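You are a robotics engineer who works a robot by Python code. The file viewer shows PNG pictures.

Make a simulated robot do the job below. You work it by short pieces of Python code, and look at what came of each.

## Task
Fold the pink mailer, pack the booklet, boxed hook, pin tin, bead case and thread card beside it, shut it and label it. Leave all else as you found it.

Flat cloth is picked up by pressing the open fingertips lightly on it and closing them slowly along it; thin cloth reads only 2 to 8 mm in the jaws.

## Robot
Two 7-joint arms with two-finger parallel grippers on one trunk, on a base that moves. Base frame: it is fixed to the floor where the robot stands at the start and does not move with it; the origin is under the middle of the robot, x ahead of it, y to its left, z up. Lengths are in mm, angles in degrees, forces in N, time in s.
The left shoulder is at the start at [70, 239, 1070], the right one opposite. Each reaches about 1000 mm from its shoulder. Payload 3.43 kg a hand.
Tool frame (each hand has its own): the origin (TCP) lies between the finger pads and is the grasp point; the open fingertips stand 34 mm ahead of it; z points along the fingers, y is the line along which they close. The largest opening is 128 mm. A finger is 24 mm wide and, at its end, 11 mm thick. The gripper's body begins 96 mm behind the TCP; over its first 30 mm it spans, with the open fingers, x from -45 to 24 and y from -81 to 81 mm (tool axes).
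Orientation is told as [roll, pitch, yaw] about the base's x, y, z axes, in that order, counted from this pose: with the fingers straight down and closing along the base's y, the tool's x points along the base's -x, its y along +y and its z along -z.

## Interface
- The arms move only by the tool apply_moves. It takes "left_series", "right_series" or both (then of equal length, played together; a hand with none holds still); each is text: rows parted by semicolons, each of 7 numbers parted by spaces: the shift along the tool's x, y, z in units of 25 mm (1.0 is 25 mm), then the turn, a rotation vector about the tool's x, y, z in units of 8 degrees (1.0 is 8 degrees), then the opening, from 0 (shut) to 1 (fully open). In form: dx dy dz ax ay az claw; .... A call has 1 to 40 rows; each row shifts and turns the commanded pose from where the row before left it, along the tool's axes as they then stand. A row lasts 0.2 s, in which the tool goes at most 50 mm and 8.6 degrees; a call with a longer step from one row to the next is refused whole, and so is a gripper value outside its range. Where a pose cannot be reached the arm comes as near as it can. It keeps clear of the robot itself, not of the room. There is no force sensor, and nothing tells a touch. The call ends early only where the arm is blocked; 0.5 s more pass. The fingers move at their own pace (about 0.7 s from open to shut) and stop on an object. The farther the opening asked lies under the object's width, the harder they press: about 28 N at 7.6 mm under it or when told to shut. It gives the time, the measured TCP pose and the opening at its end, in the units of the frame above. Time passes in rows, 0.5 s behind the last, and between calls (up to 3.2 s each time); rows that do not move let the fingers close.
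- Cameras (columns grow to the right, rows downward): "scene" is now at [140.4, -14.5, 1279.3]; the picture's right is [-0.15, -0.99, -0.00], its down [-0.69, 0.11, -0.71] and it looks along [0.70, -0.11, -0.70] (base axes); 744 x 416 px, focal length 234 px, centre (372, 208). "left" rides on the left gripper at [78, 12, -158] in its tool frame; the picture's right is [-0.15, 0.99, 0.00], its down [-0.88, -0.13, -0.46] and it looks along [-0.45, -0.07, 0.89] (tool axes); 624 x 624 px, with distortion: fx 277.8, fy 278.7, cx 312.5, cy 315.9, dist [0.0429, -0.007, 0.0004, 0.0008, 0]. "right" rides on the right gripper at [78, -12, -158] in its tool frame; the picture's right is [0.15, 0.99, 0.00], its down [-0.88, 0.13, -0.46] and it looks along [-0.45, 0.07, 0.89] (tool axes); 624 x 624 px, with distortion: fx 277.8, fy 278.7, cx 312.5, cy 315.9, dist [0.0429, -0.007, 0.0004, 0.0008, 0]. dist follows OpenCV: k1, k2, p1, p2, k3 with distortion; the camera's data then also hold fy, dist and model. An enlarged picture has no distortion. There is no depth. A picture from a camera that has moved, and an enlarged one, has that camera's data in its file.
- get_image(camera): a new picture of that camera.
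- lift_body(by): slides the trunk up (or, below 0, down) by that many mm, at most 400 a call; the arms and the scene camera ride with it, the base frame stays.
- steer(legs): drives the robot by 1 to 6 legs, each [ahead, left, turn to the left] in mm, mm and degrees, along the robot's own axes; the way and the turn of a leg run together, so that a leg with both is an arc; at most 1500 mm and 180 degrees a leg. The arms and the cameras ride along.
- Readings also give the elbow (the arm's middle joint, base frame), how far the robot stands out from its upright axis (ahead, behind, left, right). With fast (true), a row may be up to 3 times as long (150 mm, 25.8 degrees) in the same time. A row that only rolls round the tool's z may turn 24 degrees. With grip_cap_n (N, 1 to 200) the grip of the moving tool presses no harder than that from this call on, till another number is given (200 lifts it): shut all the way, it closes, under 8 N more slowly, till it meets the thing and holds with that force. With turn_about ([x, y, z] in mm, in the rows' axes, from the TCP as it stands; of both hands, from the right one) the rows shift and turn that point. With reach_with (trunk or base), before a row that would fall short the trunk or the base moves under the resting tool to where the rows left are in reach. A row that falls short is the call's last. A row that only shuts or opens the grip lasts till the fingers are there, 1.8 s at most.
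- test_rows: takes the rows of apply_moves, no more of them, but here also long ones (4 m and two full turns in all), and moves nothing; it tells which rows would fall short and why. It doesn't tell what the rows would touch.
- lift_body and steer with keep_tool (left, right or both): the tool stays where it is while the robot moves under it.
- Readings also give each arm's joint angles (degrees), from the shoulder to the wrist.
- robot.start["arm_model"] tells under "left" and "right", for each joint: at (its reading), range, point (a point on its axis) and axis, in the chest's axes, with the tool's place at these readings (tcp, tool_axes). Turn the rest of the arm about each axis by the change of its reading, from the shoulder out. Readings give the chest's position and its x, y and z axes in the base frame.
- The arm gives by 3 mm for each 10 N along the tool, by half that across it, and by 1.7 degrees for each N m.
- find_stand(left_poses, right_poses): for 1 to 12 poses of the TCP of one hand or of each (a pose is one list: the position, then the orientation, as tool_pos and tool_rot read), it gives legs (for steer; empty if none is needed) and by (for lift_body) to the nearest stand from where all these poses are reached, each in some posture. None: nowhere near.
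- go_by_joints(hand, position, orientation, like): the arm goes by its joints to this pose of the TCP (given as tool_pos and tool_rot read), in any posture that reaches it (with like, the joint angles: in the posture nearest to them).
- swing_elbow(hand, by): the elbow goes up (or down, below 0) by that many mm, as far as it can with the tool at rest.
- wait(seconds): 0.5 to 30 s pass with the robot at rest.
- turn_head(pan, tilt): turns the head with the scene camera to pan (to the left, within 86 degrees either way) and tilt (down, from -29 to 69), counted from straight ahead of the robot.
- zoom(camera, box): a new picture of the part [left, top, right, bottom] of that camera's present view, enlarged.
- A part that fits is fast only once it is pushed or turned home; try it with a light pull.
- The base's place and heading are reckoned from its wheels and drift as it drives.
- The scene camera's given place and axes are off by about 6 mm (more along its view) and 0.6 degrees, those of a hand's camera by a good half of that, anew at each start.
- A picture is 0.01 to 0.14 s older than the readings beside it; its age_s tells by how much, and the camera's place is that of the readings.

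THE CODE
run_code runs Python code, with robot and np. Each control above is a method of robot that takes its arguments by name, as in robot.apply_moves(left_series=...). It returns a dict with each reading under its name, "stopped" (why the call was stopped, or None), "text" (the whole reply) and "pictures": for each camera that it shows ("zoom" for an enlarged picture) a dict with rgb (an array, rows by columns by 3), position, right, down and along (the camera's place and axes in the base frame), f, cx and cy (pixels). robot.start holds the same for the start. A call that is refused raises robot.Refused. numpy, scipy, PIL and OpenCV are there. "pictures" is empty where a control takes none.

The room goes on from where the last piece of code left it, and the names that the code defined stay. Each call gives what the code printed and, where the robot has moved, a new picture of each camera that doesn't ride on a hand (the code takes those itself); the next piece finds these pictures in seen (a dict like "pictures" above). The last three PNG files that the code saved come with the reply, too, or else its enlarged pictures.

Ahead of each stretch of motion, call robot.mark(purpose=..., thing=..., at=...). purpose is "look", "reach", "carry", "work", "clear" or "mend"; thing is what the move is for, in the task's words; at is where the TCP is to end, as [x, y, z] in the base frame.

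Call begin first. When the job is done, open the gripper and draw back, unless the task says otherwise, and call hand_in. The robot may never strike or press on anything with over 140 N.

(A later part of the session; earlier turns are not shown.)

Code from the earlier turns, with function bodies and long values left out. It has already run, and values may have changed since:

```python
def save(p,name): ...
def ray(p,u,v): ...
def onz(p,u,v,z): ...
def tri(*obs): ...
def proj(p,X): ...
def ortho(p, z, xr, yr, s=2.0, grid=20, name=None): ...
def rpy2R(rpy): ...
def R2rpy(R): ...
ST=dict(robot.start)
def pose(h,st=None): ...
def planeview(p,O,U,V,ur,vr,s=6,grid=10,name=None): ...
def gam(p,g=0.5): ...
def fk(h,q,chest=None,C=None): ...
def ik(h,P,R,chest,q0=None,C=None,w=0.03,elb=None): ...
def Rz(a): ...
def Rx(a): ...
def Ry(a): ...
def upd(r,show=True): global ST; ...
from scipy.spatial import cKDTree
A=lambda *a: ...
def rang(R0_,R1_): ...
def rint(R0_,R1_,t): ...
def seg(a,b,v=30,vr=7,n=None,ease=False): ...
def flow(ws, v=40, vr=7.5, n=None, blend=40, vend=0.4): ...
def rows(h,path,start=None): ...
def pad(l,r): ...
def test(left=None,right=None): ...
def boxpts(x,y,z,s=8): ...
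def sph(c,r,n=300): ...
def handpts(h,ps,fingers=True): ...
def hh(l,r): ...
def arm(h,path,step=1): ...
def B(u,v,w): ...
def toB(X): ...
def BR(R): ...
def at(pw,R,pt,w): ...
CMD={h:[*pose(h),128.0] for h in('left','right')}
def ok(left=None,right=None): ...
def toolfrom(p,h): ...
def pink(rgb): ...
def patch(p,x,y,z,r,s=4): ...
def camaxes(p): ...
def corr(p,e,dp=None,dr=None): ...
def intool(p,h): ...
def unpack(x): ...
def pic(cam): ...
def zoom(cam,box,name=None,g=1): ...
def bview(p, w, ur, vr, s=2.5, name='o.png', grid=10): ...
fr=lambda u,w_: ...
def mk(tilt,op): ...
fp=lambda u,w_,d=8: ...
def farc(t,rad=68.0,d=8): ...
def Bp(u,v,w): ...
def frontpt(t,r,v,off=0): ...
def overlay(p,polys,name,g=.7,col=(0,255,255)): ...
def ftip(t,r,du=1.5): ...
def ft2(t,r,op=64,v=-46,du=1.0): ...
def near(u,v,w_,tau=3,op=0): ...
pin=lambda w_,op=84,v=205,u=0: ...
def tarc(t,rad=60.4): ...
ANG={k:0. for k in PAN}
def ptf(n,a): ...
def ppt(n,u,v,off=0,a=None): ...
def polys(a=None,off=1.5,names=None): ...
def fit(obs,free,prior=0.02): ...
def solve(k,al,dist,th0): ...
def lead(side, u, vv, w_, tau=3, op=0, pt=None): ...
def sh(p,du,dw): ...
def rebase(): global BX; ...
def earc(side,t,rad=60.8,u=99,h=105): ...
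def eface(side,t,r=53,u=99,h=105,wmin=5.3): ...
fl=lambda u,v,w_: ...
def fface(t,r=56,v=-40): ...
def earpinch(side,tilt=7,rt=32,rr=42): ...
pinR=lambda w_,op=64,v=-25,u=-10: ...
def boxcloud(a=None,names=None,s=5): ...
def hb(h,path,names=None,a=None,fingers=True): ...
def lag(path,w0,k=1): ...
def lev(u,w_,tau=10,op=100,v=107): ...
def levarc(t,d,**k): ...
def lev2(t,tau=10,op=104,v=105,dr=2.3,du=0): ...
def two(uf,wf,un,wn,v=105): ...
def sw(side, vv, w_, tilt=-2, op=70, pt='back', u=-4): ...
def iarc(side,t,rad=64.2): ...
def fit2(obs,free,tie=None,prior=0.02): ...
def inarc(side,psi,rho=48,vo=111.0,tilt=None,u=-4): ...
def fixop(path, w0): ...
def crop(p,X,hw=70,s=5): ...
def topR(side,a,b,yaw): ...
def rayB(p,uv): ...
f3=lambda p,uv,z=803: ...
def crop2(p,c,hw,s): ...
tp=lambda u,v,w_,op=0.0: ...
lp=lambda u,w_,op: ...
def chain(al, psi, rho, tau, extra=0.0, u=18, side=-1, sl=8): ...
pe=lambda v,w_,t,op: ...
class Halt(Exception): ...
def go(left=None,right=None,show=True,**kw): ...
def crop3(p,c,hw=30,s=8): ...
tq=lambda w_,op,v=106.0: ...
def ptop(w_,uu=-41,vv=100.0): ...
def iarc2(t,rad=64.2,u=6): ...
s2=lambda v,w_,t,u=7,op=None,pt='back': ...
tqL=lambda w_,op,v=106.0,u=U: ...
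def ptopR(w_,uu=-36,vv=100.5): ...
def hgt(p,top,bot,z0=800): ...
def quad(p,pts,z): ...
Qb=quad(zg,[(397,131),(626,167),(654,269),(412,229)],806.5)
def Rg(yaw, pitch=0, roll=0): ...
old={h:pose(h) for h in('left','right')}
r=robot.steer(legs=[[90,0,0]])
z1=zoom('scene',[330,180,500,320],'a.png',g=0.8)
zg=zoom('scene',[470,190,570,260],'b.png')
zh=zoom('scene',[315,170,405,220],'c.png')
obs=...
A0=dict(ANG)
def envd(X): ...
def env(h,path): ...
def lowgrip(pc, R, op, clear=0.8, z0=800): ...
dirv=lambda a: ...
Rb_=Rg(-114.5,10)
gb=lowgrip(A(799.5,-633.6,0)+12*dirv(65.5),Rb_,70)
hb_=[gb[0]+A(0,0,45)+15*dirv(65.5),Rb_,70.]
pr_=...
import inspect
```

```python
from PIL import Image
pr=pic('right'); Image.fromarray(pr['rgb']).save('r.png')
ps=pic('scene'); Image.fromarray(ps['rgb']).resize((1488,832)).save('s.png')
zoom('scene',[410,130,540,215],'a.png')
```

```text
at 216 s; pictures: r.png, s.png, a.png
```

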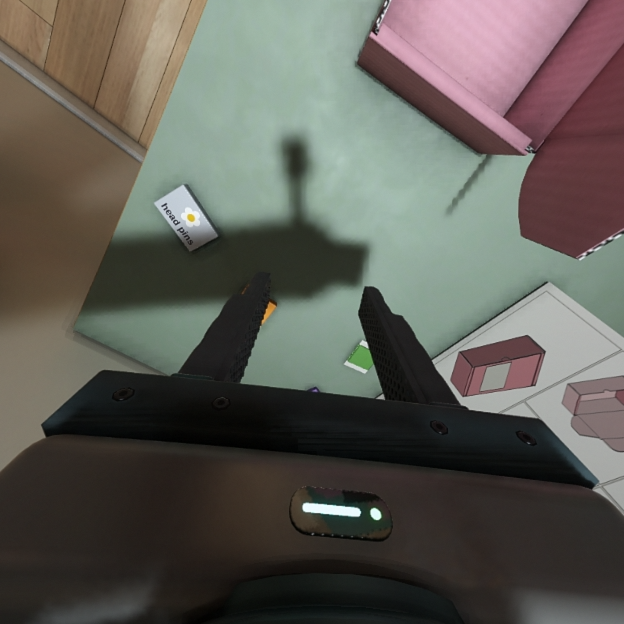

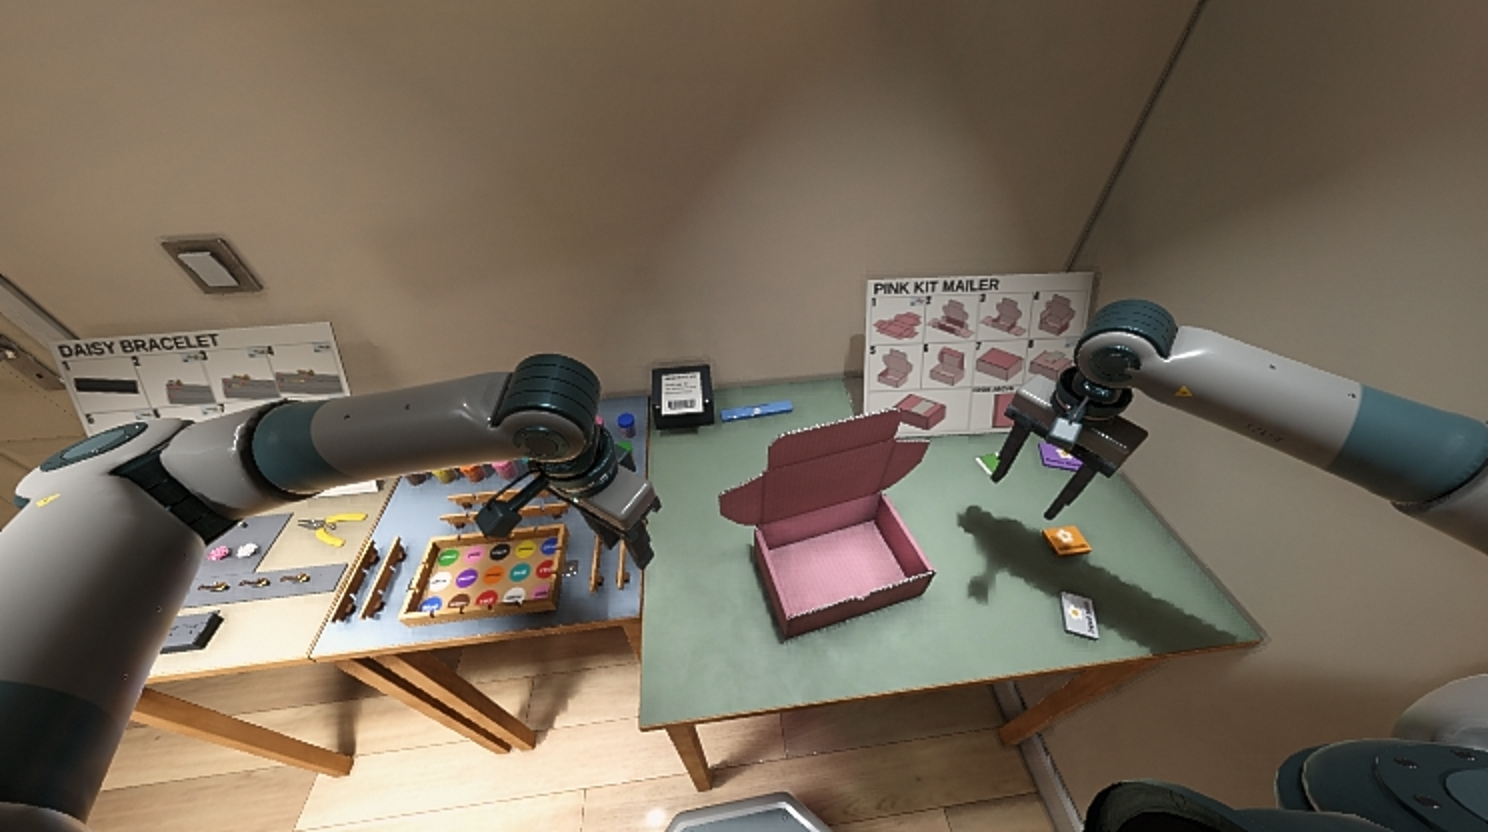

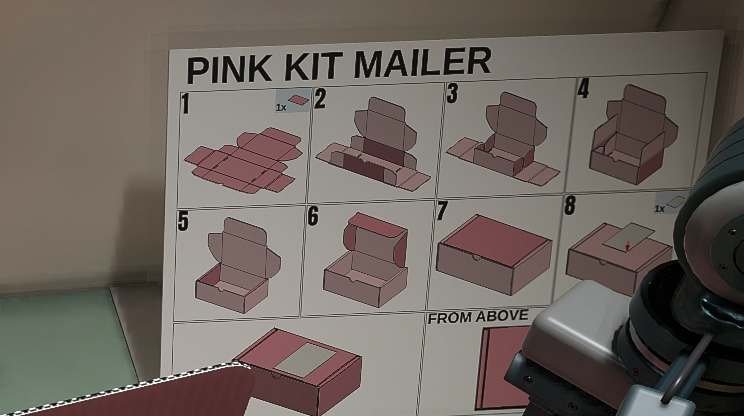

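```python
za=zoom('scene',[410,130,540,215],'a.png')
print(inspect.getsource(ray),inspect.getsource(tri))
BLc=onz(pr,548,282,800);print('bottom left',BLc)
e=A(863.3-890.4,-694.5+471.3,0);e/=np.linalg.norm(e);nrm=A(e[1],-e[0],0);nrm*=np.sign(-nrm[0])
for nm,uv in(('TL',(168,48)),):
    o,d=ray(za,*uv) if len(ray(za,*uv))==2 else (za['position'],ray(za,*uv))
    t=((BLc-o)@e)/(d@e);X=o+t*d;print(nm,X,'lean',np.degrees(np.arctan2(-(X-BLc)@nrm,X[2]-800)))
print((BLc-A(890.4,-471.3,800))@e,(BLc-A(890.4,-471.3,800))@nrm)
zr=zoom('right',[420,270,624,474],'b.png')
```

```text
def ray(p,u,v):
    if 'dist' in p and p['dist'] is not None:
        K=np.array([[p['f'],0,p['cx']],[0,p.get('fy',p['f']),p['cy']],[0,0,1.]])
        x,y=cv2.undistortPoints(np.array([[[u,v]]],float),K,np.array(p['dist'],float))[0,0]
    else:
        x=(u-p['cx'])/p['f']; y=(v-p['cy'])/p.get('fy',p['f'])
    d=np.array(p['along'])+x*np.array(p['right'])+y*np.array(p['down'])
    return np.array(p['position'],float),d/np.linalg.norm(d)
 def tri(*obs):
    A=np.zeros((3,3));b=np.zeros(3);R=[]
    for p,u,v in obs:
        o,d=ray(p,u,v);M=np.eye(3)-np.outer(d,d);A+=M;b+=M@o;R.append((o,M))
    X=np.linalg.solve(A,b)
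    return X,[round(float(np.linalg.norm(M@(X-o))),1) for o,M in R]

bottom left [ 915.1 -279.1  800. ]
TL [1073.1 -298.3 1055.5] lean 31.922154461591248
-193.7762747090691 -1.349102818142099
at 216 s; pictures: a.png, b.png
```

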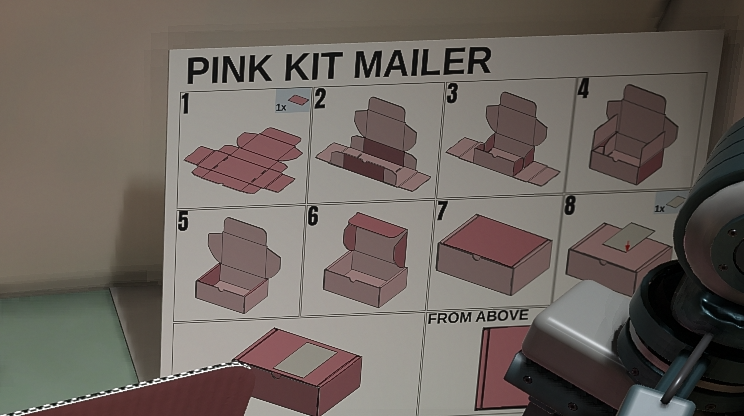

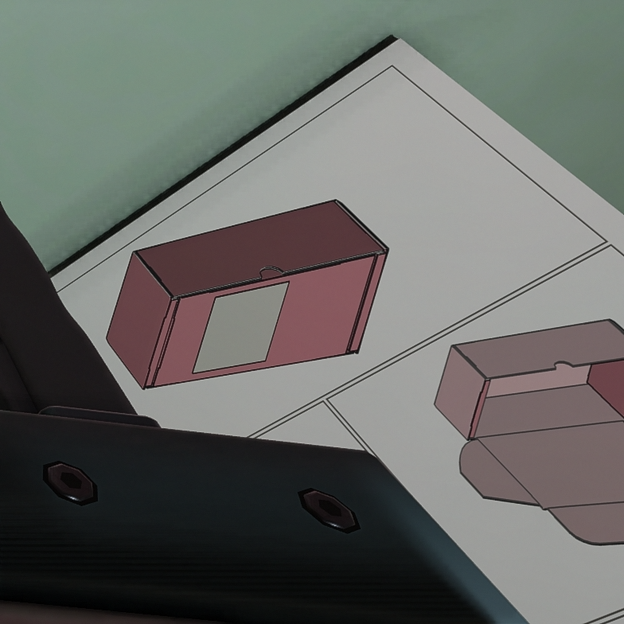

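```python
for a,b in(((276,366),(287,282)),((305,376),(216,297)),((308,342),(266,361))):
    X,r_=tri((za,*a),(zr,*b));print(X,r_,np.degrees(np.arctan2(-(X-BLc)@nrm,X[2]-800)))
src=inspect.getsource(envd).replace('np.radians(15)','np.radians(25)');exec(src)
print(gb[0],hb_[0],len(pr_))
print(env('right',pr_),env('right',[gb]))
for p in pr_: print(p[0],round(p[2],1))
print(arm('right',pr_+seg(hb_,gb,4) if False else pr_,3))
```

```text
[ 927.1 -371.4  851.8] [0.3, 0.3] 23.944215933982694
[ 919.9 -394.6  843.9] [0.1, 0.1] 23.0784968089736
[ 934.3 -397.3  868.1] [0.7, 0.7] 26.078027591712914
[ 806.9 -617.3  836.2] [ 813.1 -603.7  881.2] 10
{'rwall': 42, 'bwall': 197, 'table': 45, 'board': 33, 'disp': 481, 'label': 479} {'rwall': 28, 'bwall': 203, 'table': 0, 'board': 18, 'disp': 518, 'label': 529}
[ 663.  -410.9  966.1] 68.1
[ 677.3 -432.2  961.9] 68.1
[ 695.2 -458.8  956.7] 68.1
[ 713.2 -485.5  951.5] 68.1
[ 731.1 -512.1  946.3] 68.1
[ 749.  -538.8  941.1] 68.1
[ 767.5 -563.7  932.2] 68.1
[ 787.7 -583.7  912.8] 68.1
[ 804.6 -597.   891.8] 68.1
[ 813.1 -603.7  881.2] 68.1
   0 [ 663. -411.  966.] [44, 74, -47, 118, -105, 94, -76] 0.0 [ 373. -582. 1187.]
   3 [ 713. -485.  952.] [46, 71, -47, 102, -109, 96, -71] 0.0 [ 395. -573. 1174.]
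   6 [ 768. -564.  932.] [51, 64, -48, 79, -115, 97, -67] 0.0 [ 441. -549. 1157.]
   9 [ 813. -604.  881.] [56, 54, -51, 56, -121, 91, -70] 0.0 [ 498. -509. 1138.]
None
at 216 s; pictures: none, as the robot has not moved
```

```python
robot.mark(purpose='reach',thing='booklet',at=[float(x) for x in gb[0]])
if ok(right=pr_):
    go(right=pr_)
    pr=pic('right'); Image.fromarray(pr['rgb']).save('r.png')
    zr=zoom('right',[200,170,440,410],'a.png')
```

```text
test: every row is in reach
t 219.4 stopped None
  left [649.9, 148.3, 985.9] [0.5, -5.4, -40.1] w 41.1 elb [634.8, 497.2, 1175.5] q [74, 31, -81, 130, 75, -96, 56]
  right [815.2, -604.3, 879.2] [-0.4, -10.2, -114.3] w 67.7 elb [495.7, -509.3, 1137.1] q [56, 54, -50, 57, -122, 92, -70]
  chest [198.1, 62.7, 1271.4] out [704.0, 299.0, 504.0, 701.0] base [195.2, 63.8, -0.3]
   left meas-cmd [ 0.2  0.4 -1.5] [0. 0. 0.]
   right meas-cmd [ 2.1 -0.6 -2. ] [-0.   0.4  0.1]
at 219 s; pictures: scene, r.png, a.png
```

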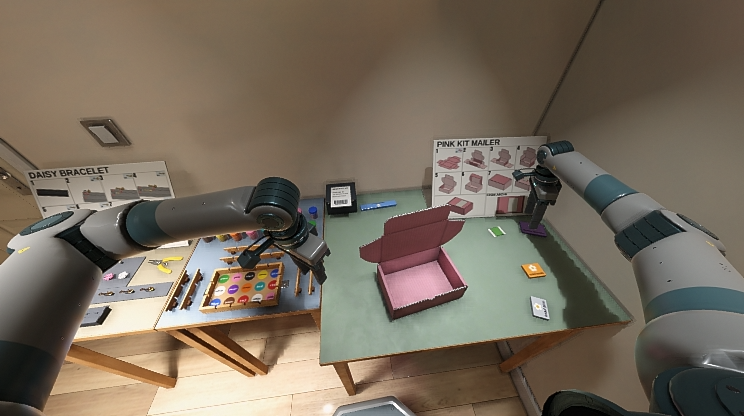

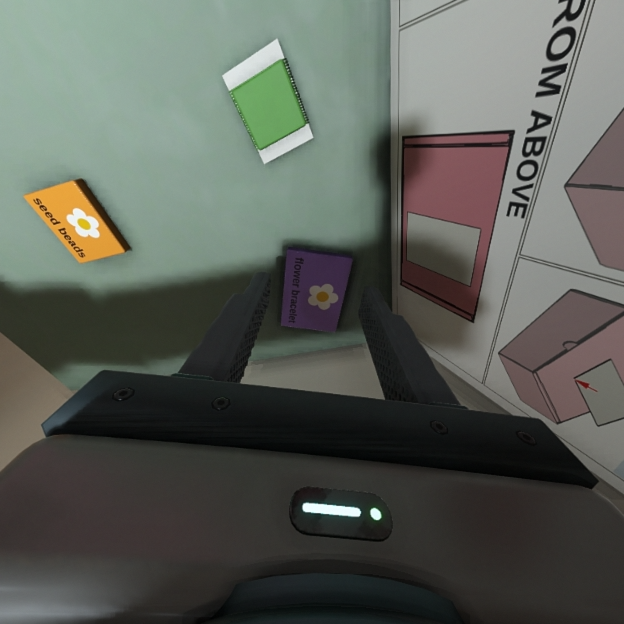

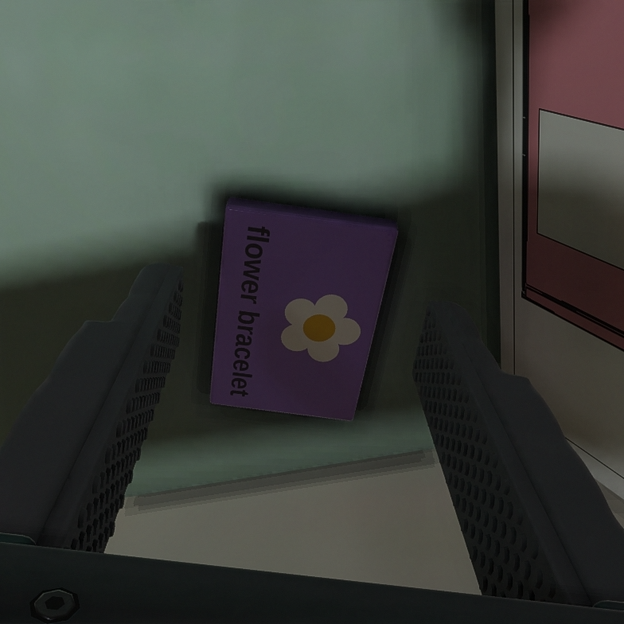

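```python
print(quad(zr,[(227,209),(399,229),(353,419),(209,403)],806.5))
zc=zoom('right',[200,30,340,170],'a.png')
zbd=zoom('right',[10,160,150,300],'b.png')
zfa=zoom('right',[350,115,570,335],'c.png')
```

```text
[[790.9, -589.3], [842.0, -610.9], [808.7, -684.4], [757.2, -662.4]] c [ 799.7 -636.8  806.5] sides [55.4 80.7 56.  80.4] dirs -23.0 -114.6
[[ 790.9 -589.3  806.5]
 [ 842.  -610.9  806.5]
 [ 808.7 -684.4  806.5]
 [ 757.2 -662.4  806.5]]
at 219 s; pictures: a.png, b.png, c.png
```

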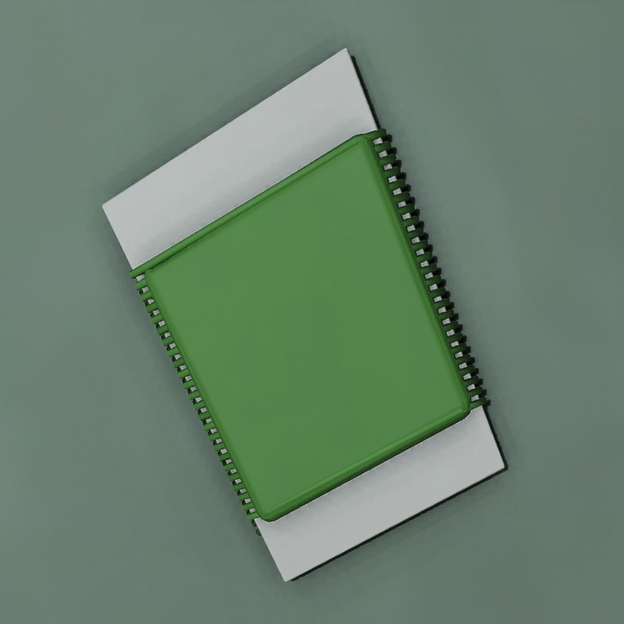

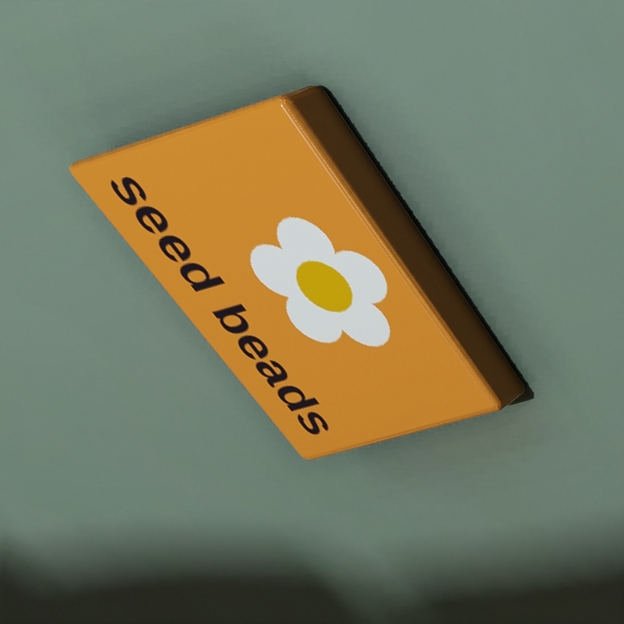

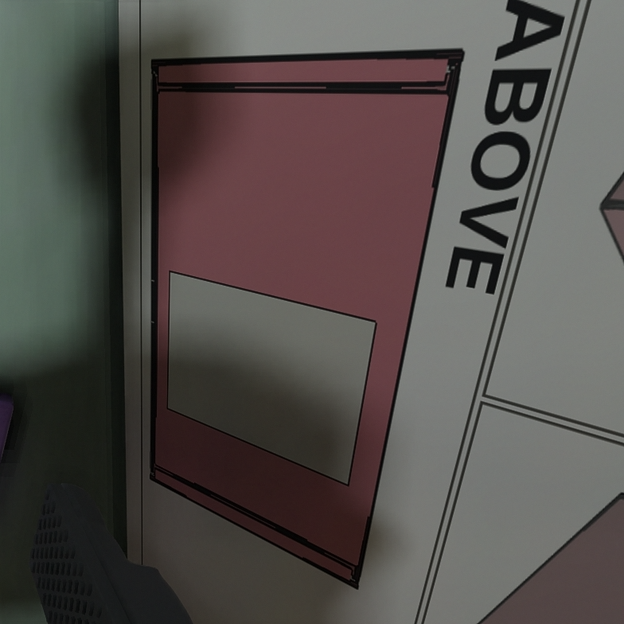

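```python
import cv2
Hm=cv2.getPerspectiveTransform(np.float32([(151,59),(464,49),(359,589),(150,479)]),np.float32([(-70,114),(70,114),(70,-114),(-70,-114)]))
print(cv2.perspectiveTransform(np.float32([[(170,271),(377,321),(349,486),(167,408),(158,90),(447,93)]]),Hm))
Qc=quad(zc,[(102,207),(346,48),(504,467),(286,581)],802.5)
print('case h',hgt(zbd,(283,97),(322,86)) if True else 0)
Qb=quad(zbd,[(68,166),(283,96),(503,408),(304,461)],809)
print({k:ANG[k] for k in ANG})
```

```text
[[[-56.2  18.4]
  [ 56.5  18.6]
  [ 56.4 -60.8]
  [-56.8 -60.3]
  [-65.5 101.3]
  [ 67.2 101.2]]]
[[789.7, -476.3], [827.3, -471.3], [833.7, -520.7], [796.4, -525.5]] c [ 811.8 -498.4  802.5] sides [37.9 49.8 37.6 49.7] dirs 7.5 -82.4
case h 9.045326147904461
[[618.7, -496.5], [662.6, -498.1], [661.1, -553.3], [616.0, -551.9]] c [ 639.6 -524.9  809. ] sides [43.9 55.3 45.2 55.5] dirs -1.9 -92.2
{'base': 0.0, 'front': np.float64(90.92187877290189), 'back': np.float64(85.11578005317844), 'lid': np.float64(6.554205128416871), 'tuck': np.float64(-6.102244387185485), 'efL': np.float64(92.18053953093562), 'ebL': np.float64(88.51081854326284), 'dL': np.float64(-0.20853340433070636), 'oL': 90, 'sL': 90, 'iL': 90, 'efR': 89, 'ebR': 88.5, 'dR': np.float64(0.9609467207645483), 'oR': 90, 'sR': 90, 'iR': 90, 'du': 0, 'dv': 0, 'dyaw': 0}
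at 219 s; pictures: none, as the robot has not moved
```

```python
Rb_=Rg(-113.8,10)
gb=lowgrip(A(799.7,-636.8)+12*dirv(66.2)[:2],Rb_,CMD['right'][2],clear=0.6)
gb[0]=gb[0]-A(1.5,-0.5,-1.0)
pth=seg(CMD['right'],gb,v=20,ease=True)
print(len(pth),env('right',pth))
if ok(right=pth):
    go(right=pth)
    zr=zoom('right',[200,170,440,410],'a.png')
    P,R=pose('right');print('lowest',min((P+R@A(x,y,34))[2] for x in(-11,11) for y in(-40,40)))
```

```text
4 {'rwall': 27, 'bwall': 198, 'table': 1, 'board': 20, 'disp': 515, 'label': 525}
test: every row is in reach
t 220.7 stopped None
  left [650.0, 148.3, 985.8] [0.5, -5.4, -40.1] w 41.1 elb [634.8, 497.2, 1175.5] q [74, 31, -81, 130, 75, -96, 56]
  right [808.0, -619.2, 836.3] [-0.1, -9.9, -113.9] w 67.7 elb [495.2, -505.7, 1125.1] q [53, 53, -50, 52, -121, 86, -73]
  chest [198.2, 62.7, 1271.4] out [696.0, 299.0, 504.0, 715.0] base [195.2, 63.8, -0.3]
   left meas-cmd [ 0.3  0.4 -1.6] [0. 0. 0.]
   right meas-cmd [ 2.6  0.7 -0.7] [ 0.1  0.  -0.1]
lowest 800.8463402514816
at 221 s; pictures: scene, a.png
```

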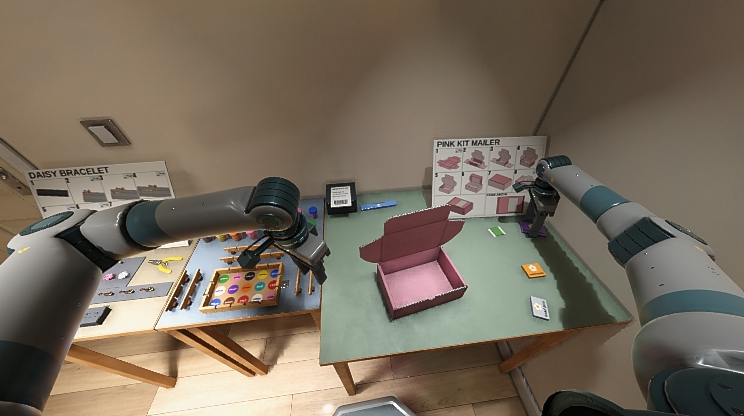

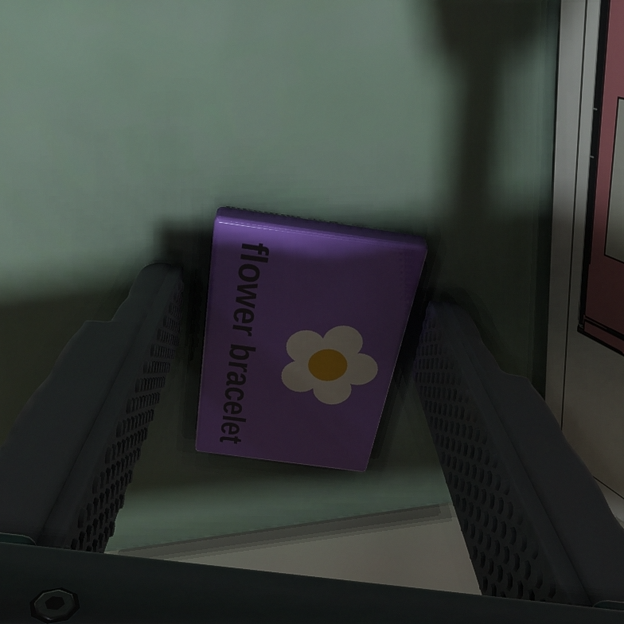

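```python
def grip(h,op,cap=None,n=1):
    p=[CMD[h][0],CMD[h][1],float(op)]
    kw={} if cap is None else dict(grip_cap_n=cap)
    return go(**{h:[p]*n},**kw)
grip('right',0,18)
zr=zoom('right',[200,170,440,410],'a.png')
Rp=Rg(7.6,10)
pb=lowgrip(B(10,-46,0)[:2],Rp,0,clear=1.0,z0=803);pb=[lowgrip(B(10,-46,0)[:2],Rp,55,clear=1.0,z0=803)[0],Rp,0.0]
g0=CMD['right']
ws=[g0,[g0[0]+A(0,4,40),g0[1],0],[A(745,-500,915),Rg(-80,8),0],[A(668,-350,942),Rg(-30,8),0],[pb[0]+A(-4,0,104),Rp,0],[pb[0]+A(0,0,30),Rp,0]]
pc_=flow(ws,v=45,vr=8,blend=45)
wide=lambda path,w:[[p[0],p[1],w] for p in path]
print(len(pc_),env('right',wide(pc_,55)),hb('right',wide(pc_+[pb],55)),hh(None,wide(pc_,55)).min())
ok(right=pc_+[pb]);arm('right',pc_,4)
```

```text
t 221.9 stopped None
  left [649.9, 148.2, 985.8] [0.5, -5.4, -40.1] w 41.1 elb [634.8, 497.2, 1175.5] q [74, 31, -81, 130, 75, -96, 56]
  right [806.8, -619.5, 836.4] [-0.3, -9.8, -113.9] w 55.4 elb [493.3, -503.5, 1122.1] q [53, 53, -50, 52, -121, 86, -74]
  chest [198.1, 62.6, 1271.4] out [696.0, 299.0, 504.0, 715.0] base [195.2, 63.8, -0.3]
   left meas-cmd [ 0.2  0.3 -1.6] [0. 0. 0.]
   right meas-cmd [ 1.4  0.4 -0.6] [ 0.3  0.2 -0.2]
20 {'rwall': 28, 'bwall': 205, 'table': 18, 'board': 33, 'disp': 351, 'label': 328} [207. 197. 165. 141. 124. 107. 101. 107.  82.  61.  59.  53.  46.  21.  25.  33.  34.  20.  18.  12.   3.] 178.0
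test: every row is in reach
   0 [ 805. -618.  854.] [54, 54, -50, 53, -121, 88, -73] 0.0 [ 494. -508. 1128.]
   4 [ 760. -530.  905.] [48, 65, -51, 86, -115, 92, -76] 0.0 [ 427. -554. 1151.]
   8 [ 711. -433.  927.] [46, 70, -52, 110, -113, 91, -88] 0.0 [ 398. -570. 1167.]
   12 [ 668. -336.  942.] [47, 69, -55, 126, -113, 92, -102] 0.0 [ 405. -566. 1162.]
   16 [ 659. -206.  942.] [52, 55, -61, 134, -117, 97, -114] 0.0 [ 481. -513. 1119.]
   19 [ 661. -189.  869.] [46, 53, -66, 129, -127, 91, -119] 0.0 [ 475. -499. 1084.]
at 222 s; pictures: scene, a.png
```

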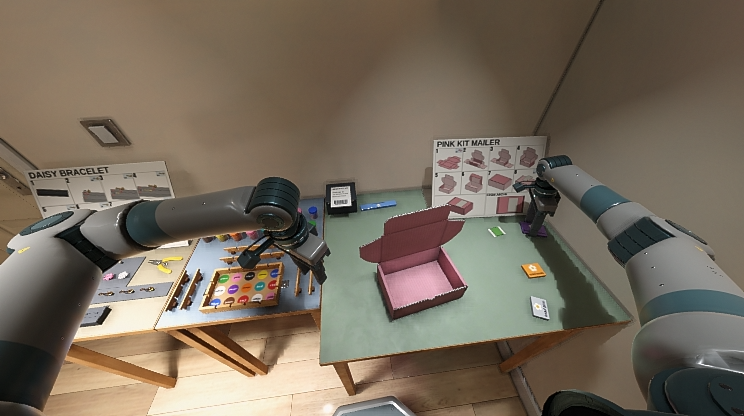

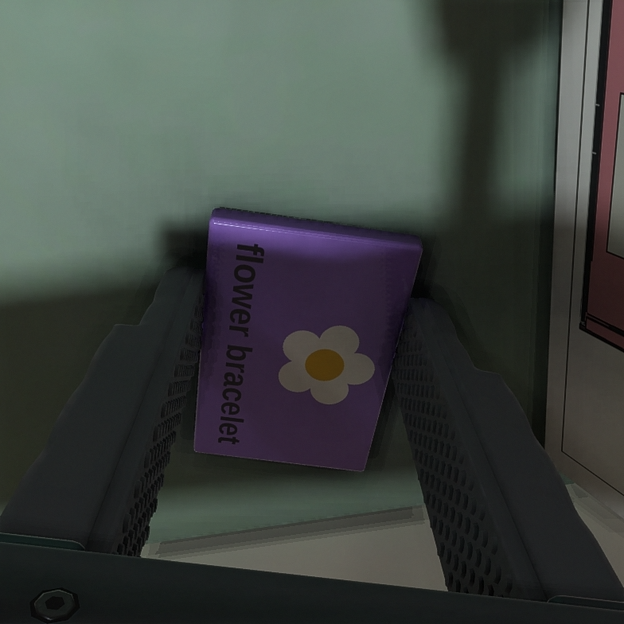

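```python
def held(P0R0,pts):
    P,R=P0R0;return (np.array(pts)-P)@R
def hobj(path,loc,names=None):
    T=cKDTree(boxcloud(None,names));return np.array([T.query(loc@p[1].T+p[0])[0].min() for p in path]).round()
def slab(c,yaw,l,w,h,z0=800):
    return boxpts((-l/2,l/2),(-w/2,w/2),(0,h),5)@Rz(yaw).T+A(c[0],c[1],z0)
locb=held(pose('right'),slab((799.7,-636.8),66.2,81,56,6.5))
pb=[lowgrip(B(9,-42,0)[:2],Rp,55,clear=1.0,z0=803)[0],Rp,0.0]
ws=[g0,[g0[0]+A(0,4,40),g0[1],0],[A(740,-500,915),Rg(-80,8),0],[A(652,-350,942),Rg(-30,8),0],[pb[0]+A(-12,-2,104),Rp,0],[pb[0]+A(-4,0,22),Rp,0]]
pc_=flow(ws,v=47,vr=8.3,blend=45)
c1,c2=hb('right',wide(pc_,55)),hobj(pc_,locb);print(len(pc_),c1,c2)
robot.mark(purpose='carry',thing='booklet',at=[float(x) for x in pb[0]])
if c1.min()>=12 and c2.min()>=8 and ok(right=pc_):
    go(right=pc_)
    pr=pic('right'); Image.fromarray(pr['rgb']).save('r.png')
    zoom('scene',[330,180,500,320],'b.png')
```

```text
19 [207. 194. 161. 137. 119. 104. 106.  94.  69.  63.  66.  61.  35.  35.  36.  33.  22.  21.  16.] [317. 298. 269. 242. 214. 182. 152. 127. 107.  95.  86.  63.  33.  26.  25.  23.  21.  16.  12.]
test: every row is in reach
t 226.4 stopped None
  left [649.9, 148.7, 985.8] [0.5, -5.4, -40.1] w 41.1 elb [634.8, 497.8, 1175.4] q [74, 31, -81, 130, 75, -96, 56]
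  right [655.8, -185.7, 862.0] [0.1, -9.7, 7.7] w 55.4 elb [465.5, -493.9, 1076.9] q [44, 52, -65, 130, -128, 92, -119]
  chest [197.0, 64.8, 1270.9] out [522.0, 299.0, 505.0, 640.0] base [195.2, 63.8, -0.3]
   left meas-cmd [ 0.2  0.8 -1.6] [0. 0. 0.]
   right meas-cmd [-0.2 -0.6  0.6] [0.1 0.3 0.1]
at 226 s; pictures: scene, r.png, b.png
```

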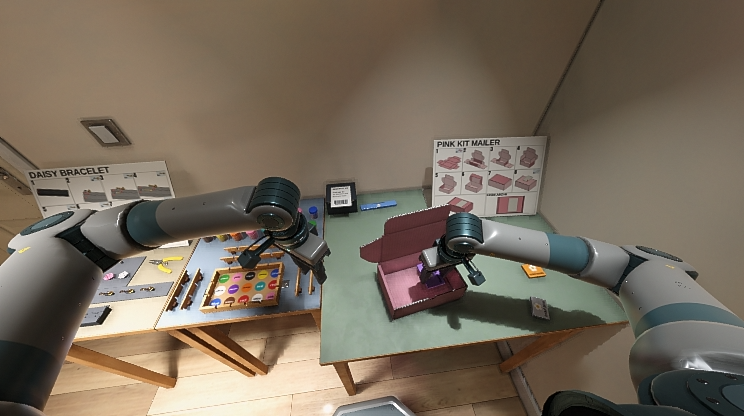

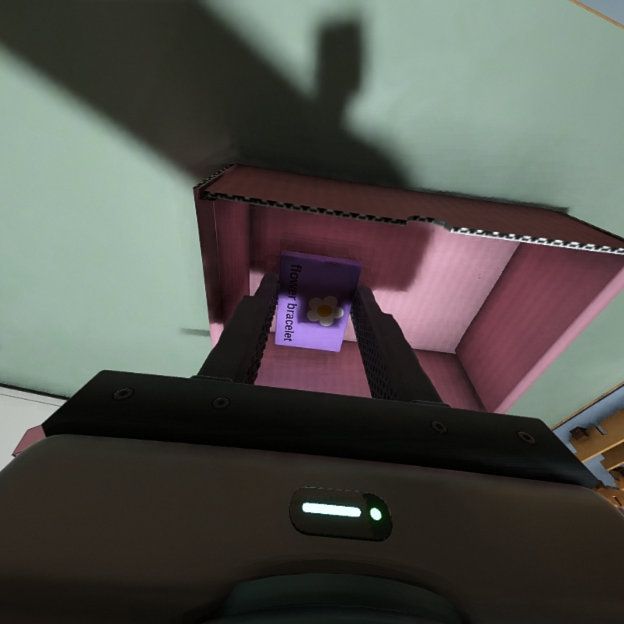

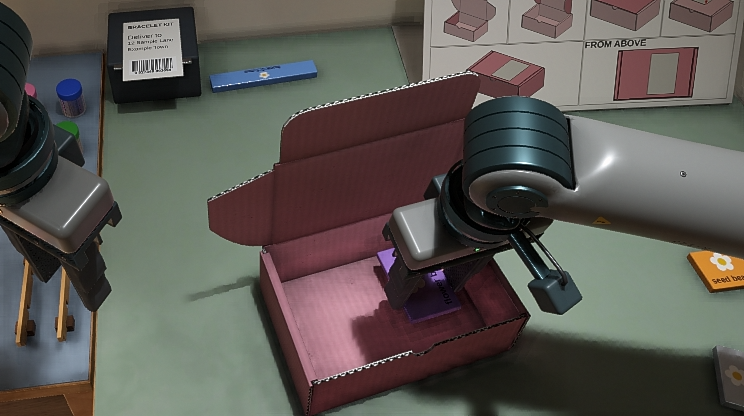

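```python
zr=zoom('right',[180,150,540,450],'a.png')
for uv in[(455,352),(350,342),(520,244),(251,210)]:
    print(uv,toB(onz(pr,*uv,803)))
overlay(zr,polys(),'b.png')
```

```text
(455, 352) [ 65.3 103.4   3. ]
(350, 342) [69.2  0.6  3. ]
(520, 244) [-44.9 101.4   3. ]
(251, 210) [-41.8 -95.5   3. ]
at 226 s; pictures: a.png, b.png
```

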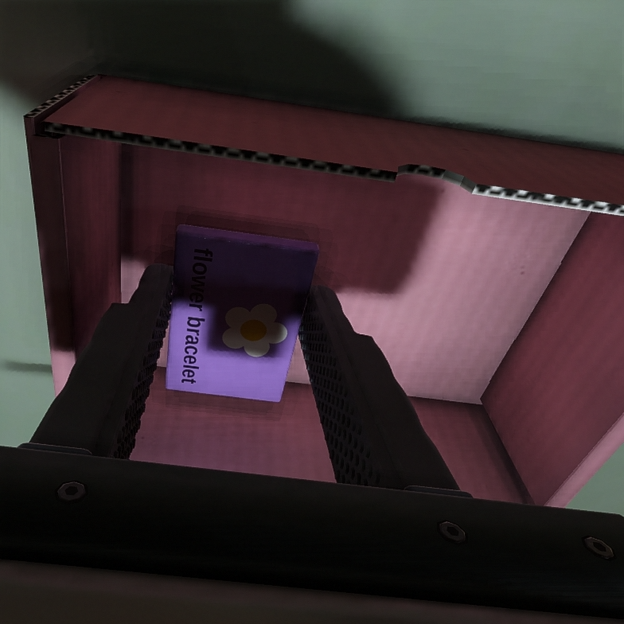

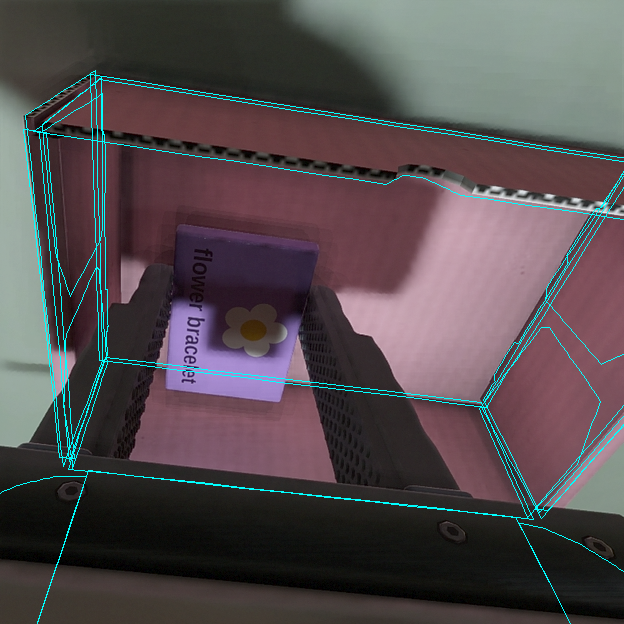

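```python
pb[0]=pb[0]-A(0,-0.6,0.6)
pth=seg(CMD['right'],pb,v=15,ease=True)
go(right=pth,show=False)
robot.mark(purpose='clear',thing='booklet',at=[float(x) for x in pb[0]+A(0,0,100)])
grip('right',66)
zr=zoom('right',[180,150,540,450],'a.png')
print(pic('scene')['position'])
```

```text
t 228.7 stopped None
  left [650.0, 148.7, 985.7] [0.5, -5.4, -40.1] w 41.1 elb [634.8, 497.8, 1175.4] q [74, 31, -81, 130, 75, -96, 56]
  right [660.5, -183.4, 838.0] [0.1, -9.7, 7.8] w 66.3 elb [466.7, -489.8, 1062.8] q [42, 51, -66, 127, -130, 89, -120]
  chest [197.0, 64.8, 1270.9] out [522.0, 299.0, 505.0, 635.0] base [195.2, 63.8, -0.3]
   left meas-cmd [ 0.3  0.8 -1.7] [0. 0. 0.]
   right meas-cmd [ 0.5  1.1 -0.8] [0.1 0.3 0.2]
[ 335.6   47.4 1481.7]
at 229 s; pictures: scene, a.png
```

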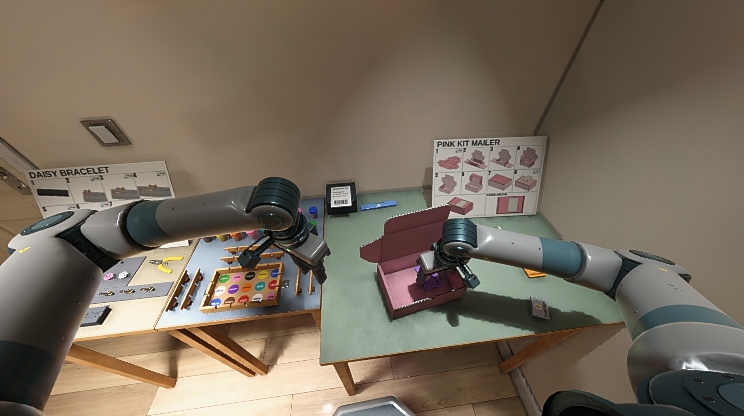

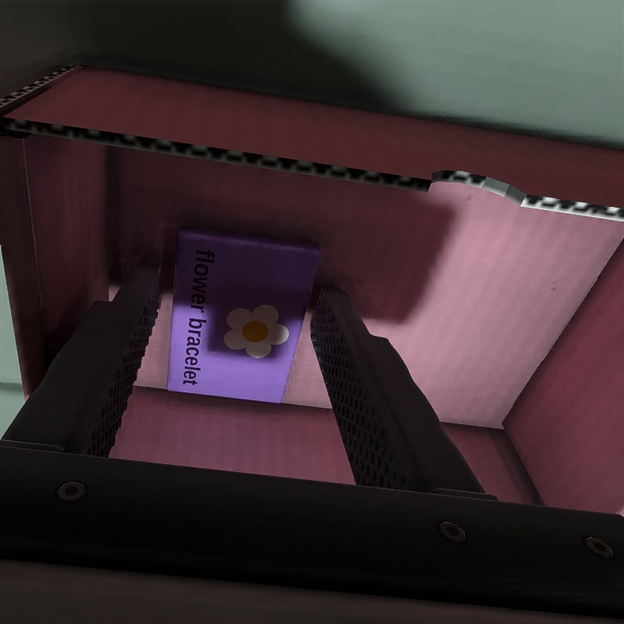

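```python
HK=A(1022,-87,800);HKa=92.
def d3(a): return A(np.cos(np.radians(a)),np.sin(np.radians(a)),0)
def hookgrip(d,p,s,op,gap=6,roll=0,clear=0.8):
    R=Rg(HKa-180+d,p,roll);t=d3(HKa+d)
    K=HK+s*d3(HKa)+(12+gap)*d3(HKa-90)-10*np.tan(np.radians(p))*t+A(0,0,clear)
    return [K-R@A(11,op/2,34),R,float(op)]
q0=np.array(ST['left_joint angles']);ch=A(ST['chest position']);C=A(ST['chest axes']).T
for d,p,s,op in[(15,30,15,120),(20,30,15,120),(25,30,12,120),(25,25,15,120),(30,25,12,120),(30,30,12,100),(25,30,12,100),(20,35,8,120),(25,35,5,110)]:
    g=hookgrip(d,p,s,op);q,e,el=ik('left',g[0],g[1],ch,A(80,20,-80,40,75,-60,20),C)
    print(d,p,s,op,g[0].round(),q.round(),round(e,1),env('left',[g]))
zh=zoom('scene',[315,170,405,220],'a.png')
```

```text
15 30 15 120 [982. -87. 836.] [ 70. -17. -71.  10.  87. -55. -56.] 5.1 {'rwall': 570, 'bwall': 45, 'table': 0, 'board': 999, 'disp': 25, 'label': 30}
20 30 15 120 [983. -92. 836.] [ 69. -17. -72.  11.  85. -53. -50.] 1.8 {'rwall': 560, 'bwall': 43, 'table': 0, 'board': 999, 'disp': 25, 'label': 32}
25 30 12 120 [ 985. -100.  836.] [ 69. -17. -74.  13.  83. -51. -41.] 0.5 {'rwall': 548, 'bwall': 41, 'table': 0, 'board': 999, 'disp': 28, 'label': 37}
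25 25 15 120 [986. -99. 836.] [ 71. -19. -76.  10.  82. -54. -39.] 9.5 {'rwall': 551, 'bwall': 42, 'table': 0, 'board': 999, 'disp': 32, 'label': 45}
30 25 12 120 [ 989. -106.  836.] [ 71. -20. -77.  10.  81. -53. -32.] 10.1 {'rwall': 539, 'bwall': 40, 'table': 0, 'board': 999, 'disp': 35, 'label': 47}
30 30 12 100 [996. -99. 836.] [ 70. -19. -74.  10.  83. -49. -37.] 3.3 {'rwall': 550, 'bwall': 40, 'table': 0, 'board': 999, 'disp': 29, 'label': 35}
25 30 12 100 [994. -96. 836.] [ 70. -18. -73.  10.  84. -51. -44.] 5.5 {'rwall': 557, 'bwall': 40, 'table': 0, 'board': 999, 'disp': 28, 'label': 33}
20 35 8 120 [983. -98. 835.] [ 67. -12. -72.  22.  86. -50. -45.] 0.1 {'rwall': 553, 'bwall': 43, 'table': 0, 'board': 999, 'disp': 23, 'label': 19}
25 35 5 110 [ 989. -103.  835.] [ 67. -13. -74.  22.  84. -47. -39.] 0.1 {'rwall': 545, 'bwall': 41, 'table': 0, 'board': 999, 'disp': 23, 'label': 26}
at 229 s; pictures: a.png
```

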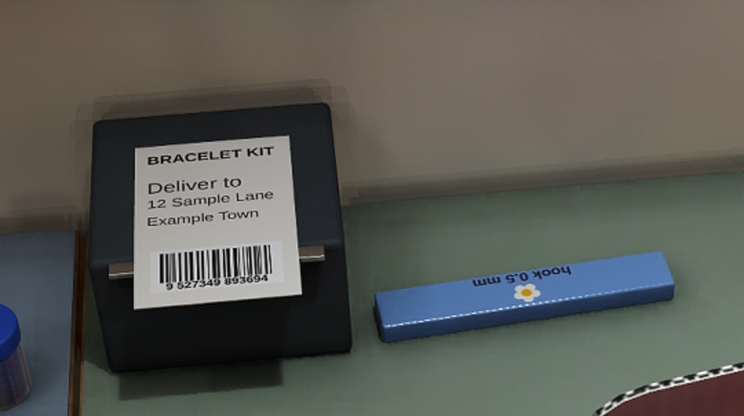

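```python
print(quad(zh,[(374,293),(661,251),(675,283),(383,326)],810))
res=[]
for d in(20,25,30,35):
  for p in(28,31,34):
    for s in(10,20,30):
      for roll in(0,-1.5):
        g=hookgrip(d,p,s,122,roll=roll,clear=0.8-roll*2.3);q,e,el=ik('left',g[0],g[1],ch,A(68,-12,-72,30,85,-50,-40),C);E=env('left',[g])
        if e<0.5 and q[3]>22: res.append((min(E['disp'],E['label']),d,p,s,roll,round(q[3]),E['disp'],E['label'],E['table']))
for r_ in sorted(res,reverse=True)[:16]: print(r_)
```

```text
[[1031.3, -11.8], [1036.8, -160.0], [1012.6, -161.5], [1007.4, -13.2]] c [1022.   -86.6  810. ] sides [148.4  24.3 148.4  24. ] dirs -87.9 -176.6
[[1031.3  -11.8  810. ]
 [1036.8 -160.   810. ]
 [1012.6 -161.5  810. ]
 [1007.4  -13.2  810. ]]
(33, 35, 31, 10, -1.5, 26, 33, 43, 0)
(32, 30, 31, 10, -1.5, 26, 32, 42, 0)
(31, 25, 31, 10, -1.5, 24, 31, 41, 0)
(30, 35, 31, 10, 0, 22, 30, 39, 0)
(29, 35, 34, 10, -1.5, 32, 29, 38, 0)
(28, 30, 34, 10, -1.5, 32, 28, 36, 0)
(27, 25, 34, 10, -1.5, 30, 27, 35, 0)
(26, 20, 34, 10, -1.5, 27, 26, 27, 0)
(25, 35, 34, 10, 0, 30, 25, 34, 0)
(25, 30, 34, 10, 0, 29, 25, 32, 0)
(24, 35, 31, 20, -1.5, 30, 24, 37, 0)
(24, 25, 34, 10, 0, 26, 24, 31, 0)
(23, 30, 31, 20, -1.5, 30, 23, 36, 0)
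(22, 25, 31, 20, -1.5, 29, 22, 35, 0)
(22, 20, 31, 20, -1.5, 26, 22, 34, 0)
(21, 35, 31, 20, 0, 27, 21, 33, 0)
at 229 s; pictures: none, as the robot has not moved
```

```python
gh=hookgrip(25,32,18,122,roll=-1,clear=3.1)
hh_=[gh[0]+A(-8,-2,48),gh[1],122.]
l0=CMD['left']
wl=[l0,[A(780,128,975),Rg(-50,16,-1),80],[A(915,-20,925),Rg(-61,29,-1),122],hh_]
pl_=fixop(flow(wl,v=42,vr=8,blend=70),l0[2])
r0=CMD['right']
TIN=A(530,-463,800);Rt=Rg(-27,6)
gt=lowgrip(TIN[:2]-4*d3(-27)[:2],Rt,54,clear=0.8);ht=[gt[0]+A(0,0,45),Rt,54.]
wr=[r0,[r0[0]+A(-6,0,98),r0[1],r0[2]],[A(600,-330,945),Rg(-10,8),54],ht]
pr_=flow(wr,v=42,vr=8,blend=35)
n=max(len(pl_),len(pr_))
pl_=fixop(flow(wl,v=42,vr=8,blend=70,n=n),l0[2]);pr_=fixop(flow(wr,v=42,vr=8,blend=35,n=n),r0[2])
print(n,env('left',pl_),hb('left',pl_));print(env('right',pr_),hb('right',pr_))
print([round(p[2]) for p in pr_])
ok(pl_+[gh],pr_+[gt]);arm('left',pl_+[gh],3);arm('right',pr_+[gt],3)
```

```text
13 {'rwall': 550, 'bwall': 50, 'table': 48, 'board': 999, 'disp': 11, 'label': 16} [ 99.  81.  69.  64.  66.  69.  77.  82.  95. 111. 125. 138. 145.]
{'rwall': 157, 'bwall': 405, 'table': 17, 'board': 237, 'disp': 348, 'label': 324} [ 11.  17.  18.  28.  34.  36.  36.  49.  71. 101. 131. 155. 165.]
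[66, 66, 66, 66, 62, 62, 56, 56, 56, 56, 56, 56, 56]
test: every row is in reach
   0 [665. 146. 986.] [75, 31, -81, 127, 75, -95, 52] 0.0 [ 635.  497. 1175.]
   3 [768. 122. 974.] [74, 30, -80, 112, 69, -84, 31] 0.0 [ 637.  492. 1171.]
   6 [852.  50. 949.] [72, 22, -80, 94, 67, -72, 16] 0.0 [ 656.  431. 1152.]
   9 [926. -34. 917.] [70, 9, -79, 70, 69, -61, -2] 0.0 [ 669.  339. 1132.]
   12 [976. -97. 885.] [69, -5, -76, 42, 74, -54, -20] 0.0 [ 662.  233. 1128.]
   13 [984. -95. 837.] [67, -10, -74, 28, 77, -50, -31] 0.0 [ 649.  196. 1115.]
   0 [ 659. -184.  853.] [43, 52, -65, 128, -129, 90, -120] 0.0 [ 468. -493. 1071.]
   3 [ 647. -204.  936.] [50, 56, -60, 135, -118, 97, -115] 0.0 [ 473. -513. 1113.]
   6 [ 609. -305.  943.] [46, 73, -58, 137, -114, 88, -113] 0.0 [ 379. -577. 1179.]
   9 [ 561. -396.  912.] [39, 89, -64, 134, -115, 71, -112] 0.0 [ 295. -602. 1252.]
   12 [ 523. -460.  881.] [35, 97, -70, 129, -116, 58, -111] 0.0 [ 258. -603. 1293.]
   13 [ 523. -460.  836.] [33, 93, -73, 126, -121, 54, -109] 0.0 [ 274. -603. 1267.]
at 229 s; pictures: scene
```

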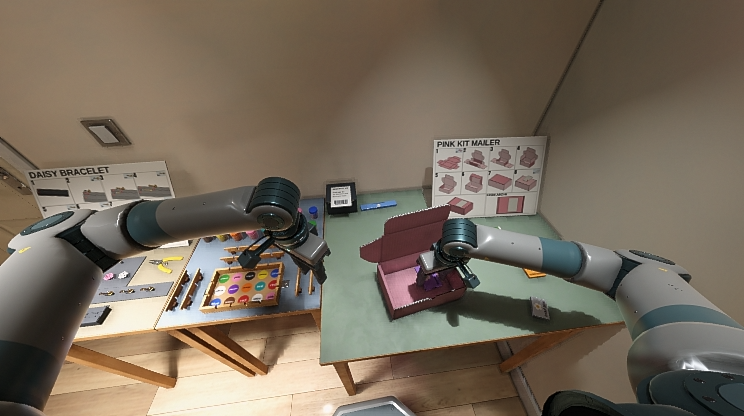

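```python
wl=[l0,[A(785,118,978),Rg(-50,16,-1),80],[A(905,-40,938),Rg(-61,29,-1),122],hh_]
pl_=fixop(flow(wl,v=42,vr=8,blend=70,n=n),l0[2]);pl_[-1][2]=122.
pr_=fixop(flow(wr,v=42,vr=8,blend=35,n=len(pl_)),r0[2])
E=env('left',pl_);c=hb('left',pl_);print(len(pl_),E,c,[round(p[2]) for p in pl_])
robot.mark(purpose='reach',thing='boxed hook',at=[float(x) for x in gh[0]])
if min(E['disp'],E['label'])>=20 and c.min()>40 and ok(pl_,pr_):
    go(pl_,pr_)
    pl=pic('left'); Image.fromarray(pl['rgb']).save('l.png')
    pr=pic('right'); Image.fromarray(pr['rgb']).save('r.png')
```

```text
13 {'rwall': 550, 'bwall': 50, 'table': 48, 'board': 999, 'disp': 29, 'label': 32} [ 98.  78.  64.  59.  60.  63.  73.  77.  83.  98. 117. 136. 145.] [45, 54, 65, 75, 85, 93, 102, 110, 117, 121, 121, 121, 122]
test: every row is in reach
t 232.6 stopped None
  left [974.9, -98.3, 884.8] [0.9, -32.1, -62.9] w 120.9 elb [661.1, 236.1, 1123.7] q [69, -4, -75, 45, 72, -55, -19]
  right [522.0, -460.3, 880.5] [0.1, -5.9, -27.1] w 56.3 elb [259.4, -602.3, 1300.8] q [27, 98, -63, 130, -116, 56, -110]
  chest [197.3, 60.8, 1271.0] out [860.0, 299.0, 301.0, 746.0] base [195.2, 63.8, -0.3]
   left meas-cmd [-0.7 -1.6 -0.1] [-0.1  0.   0. ]
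   right meas-cmd [-1.3 -0.7 -0.3] [ 0.1  0.  -0.1]
at 233 s; pictures: scene, l.png, r.png
```

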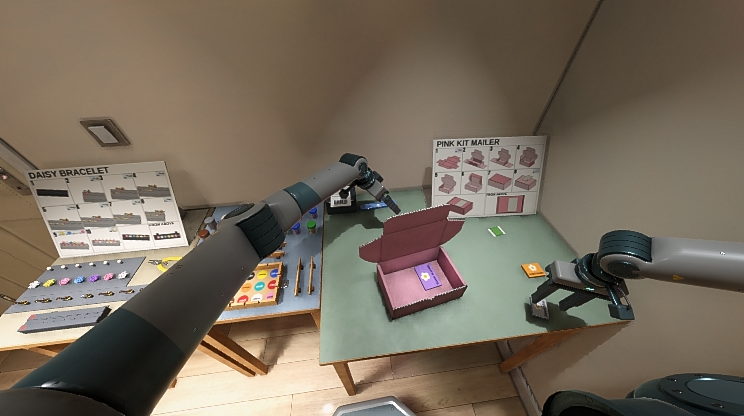

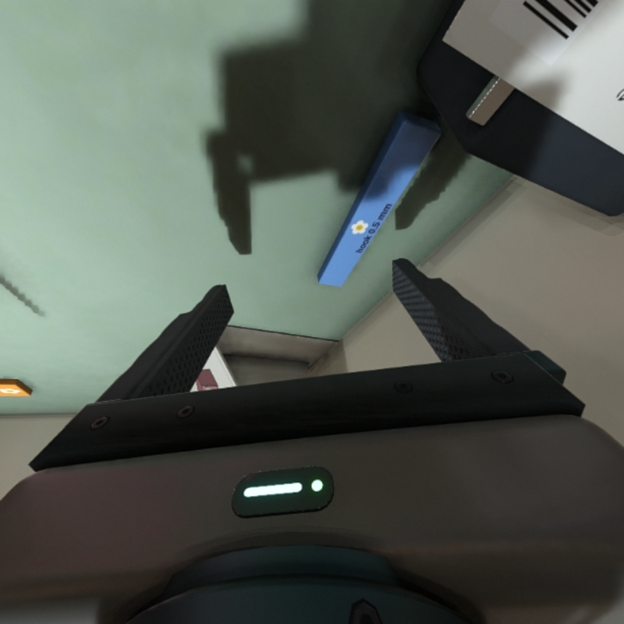

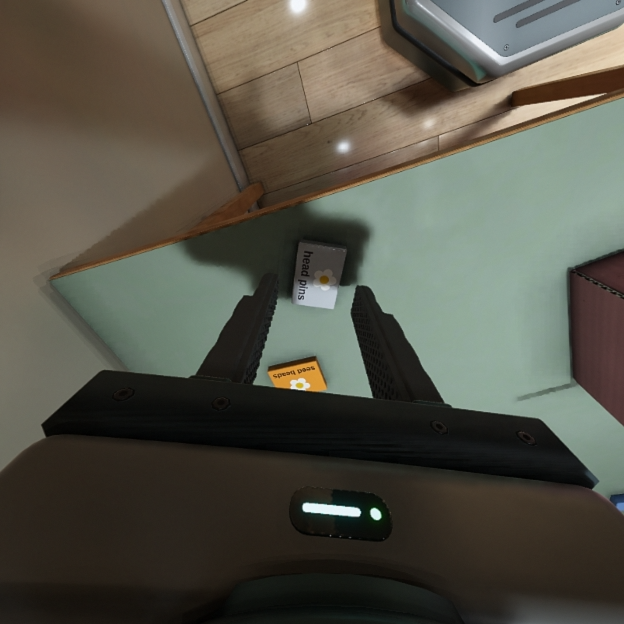

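```python
zl=zoom('left',[280,95,490,305],'a.png')
zt=zoom('right',[260,215,380,335],'b.png')
zd=zoom('left',[404,0,624,220],'c.png')
```

```text
at 233 s; pictures: a.png, b.png, c.png
```

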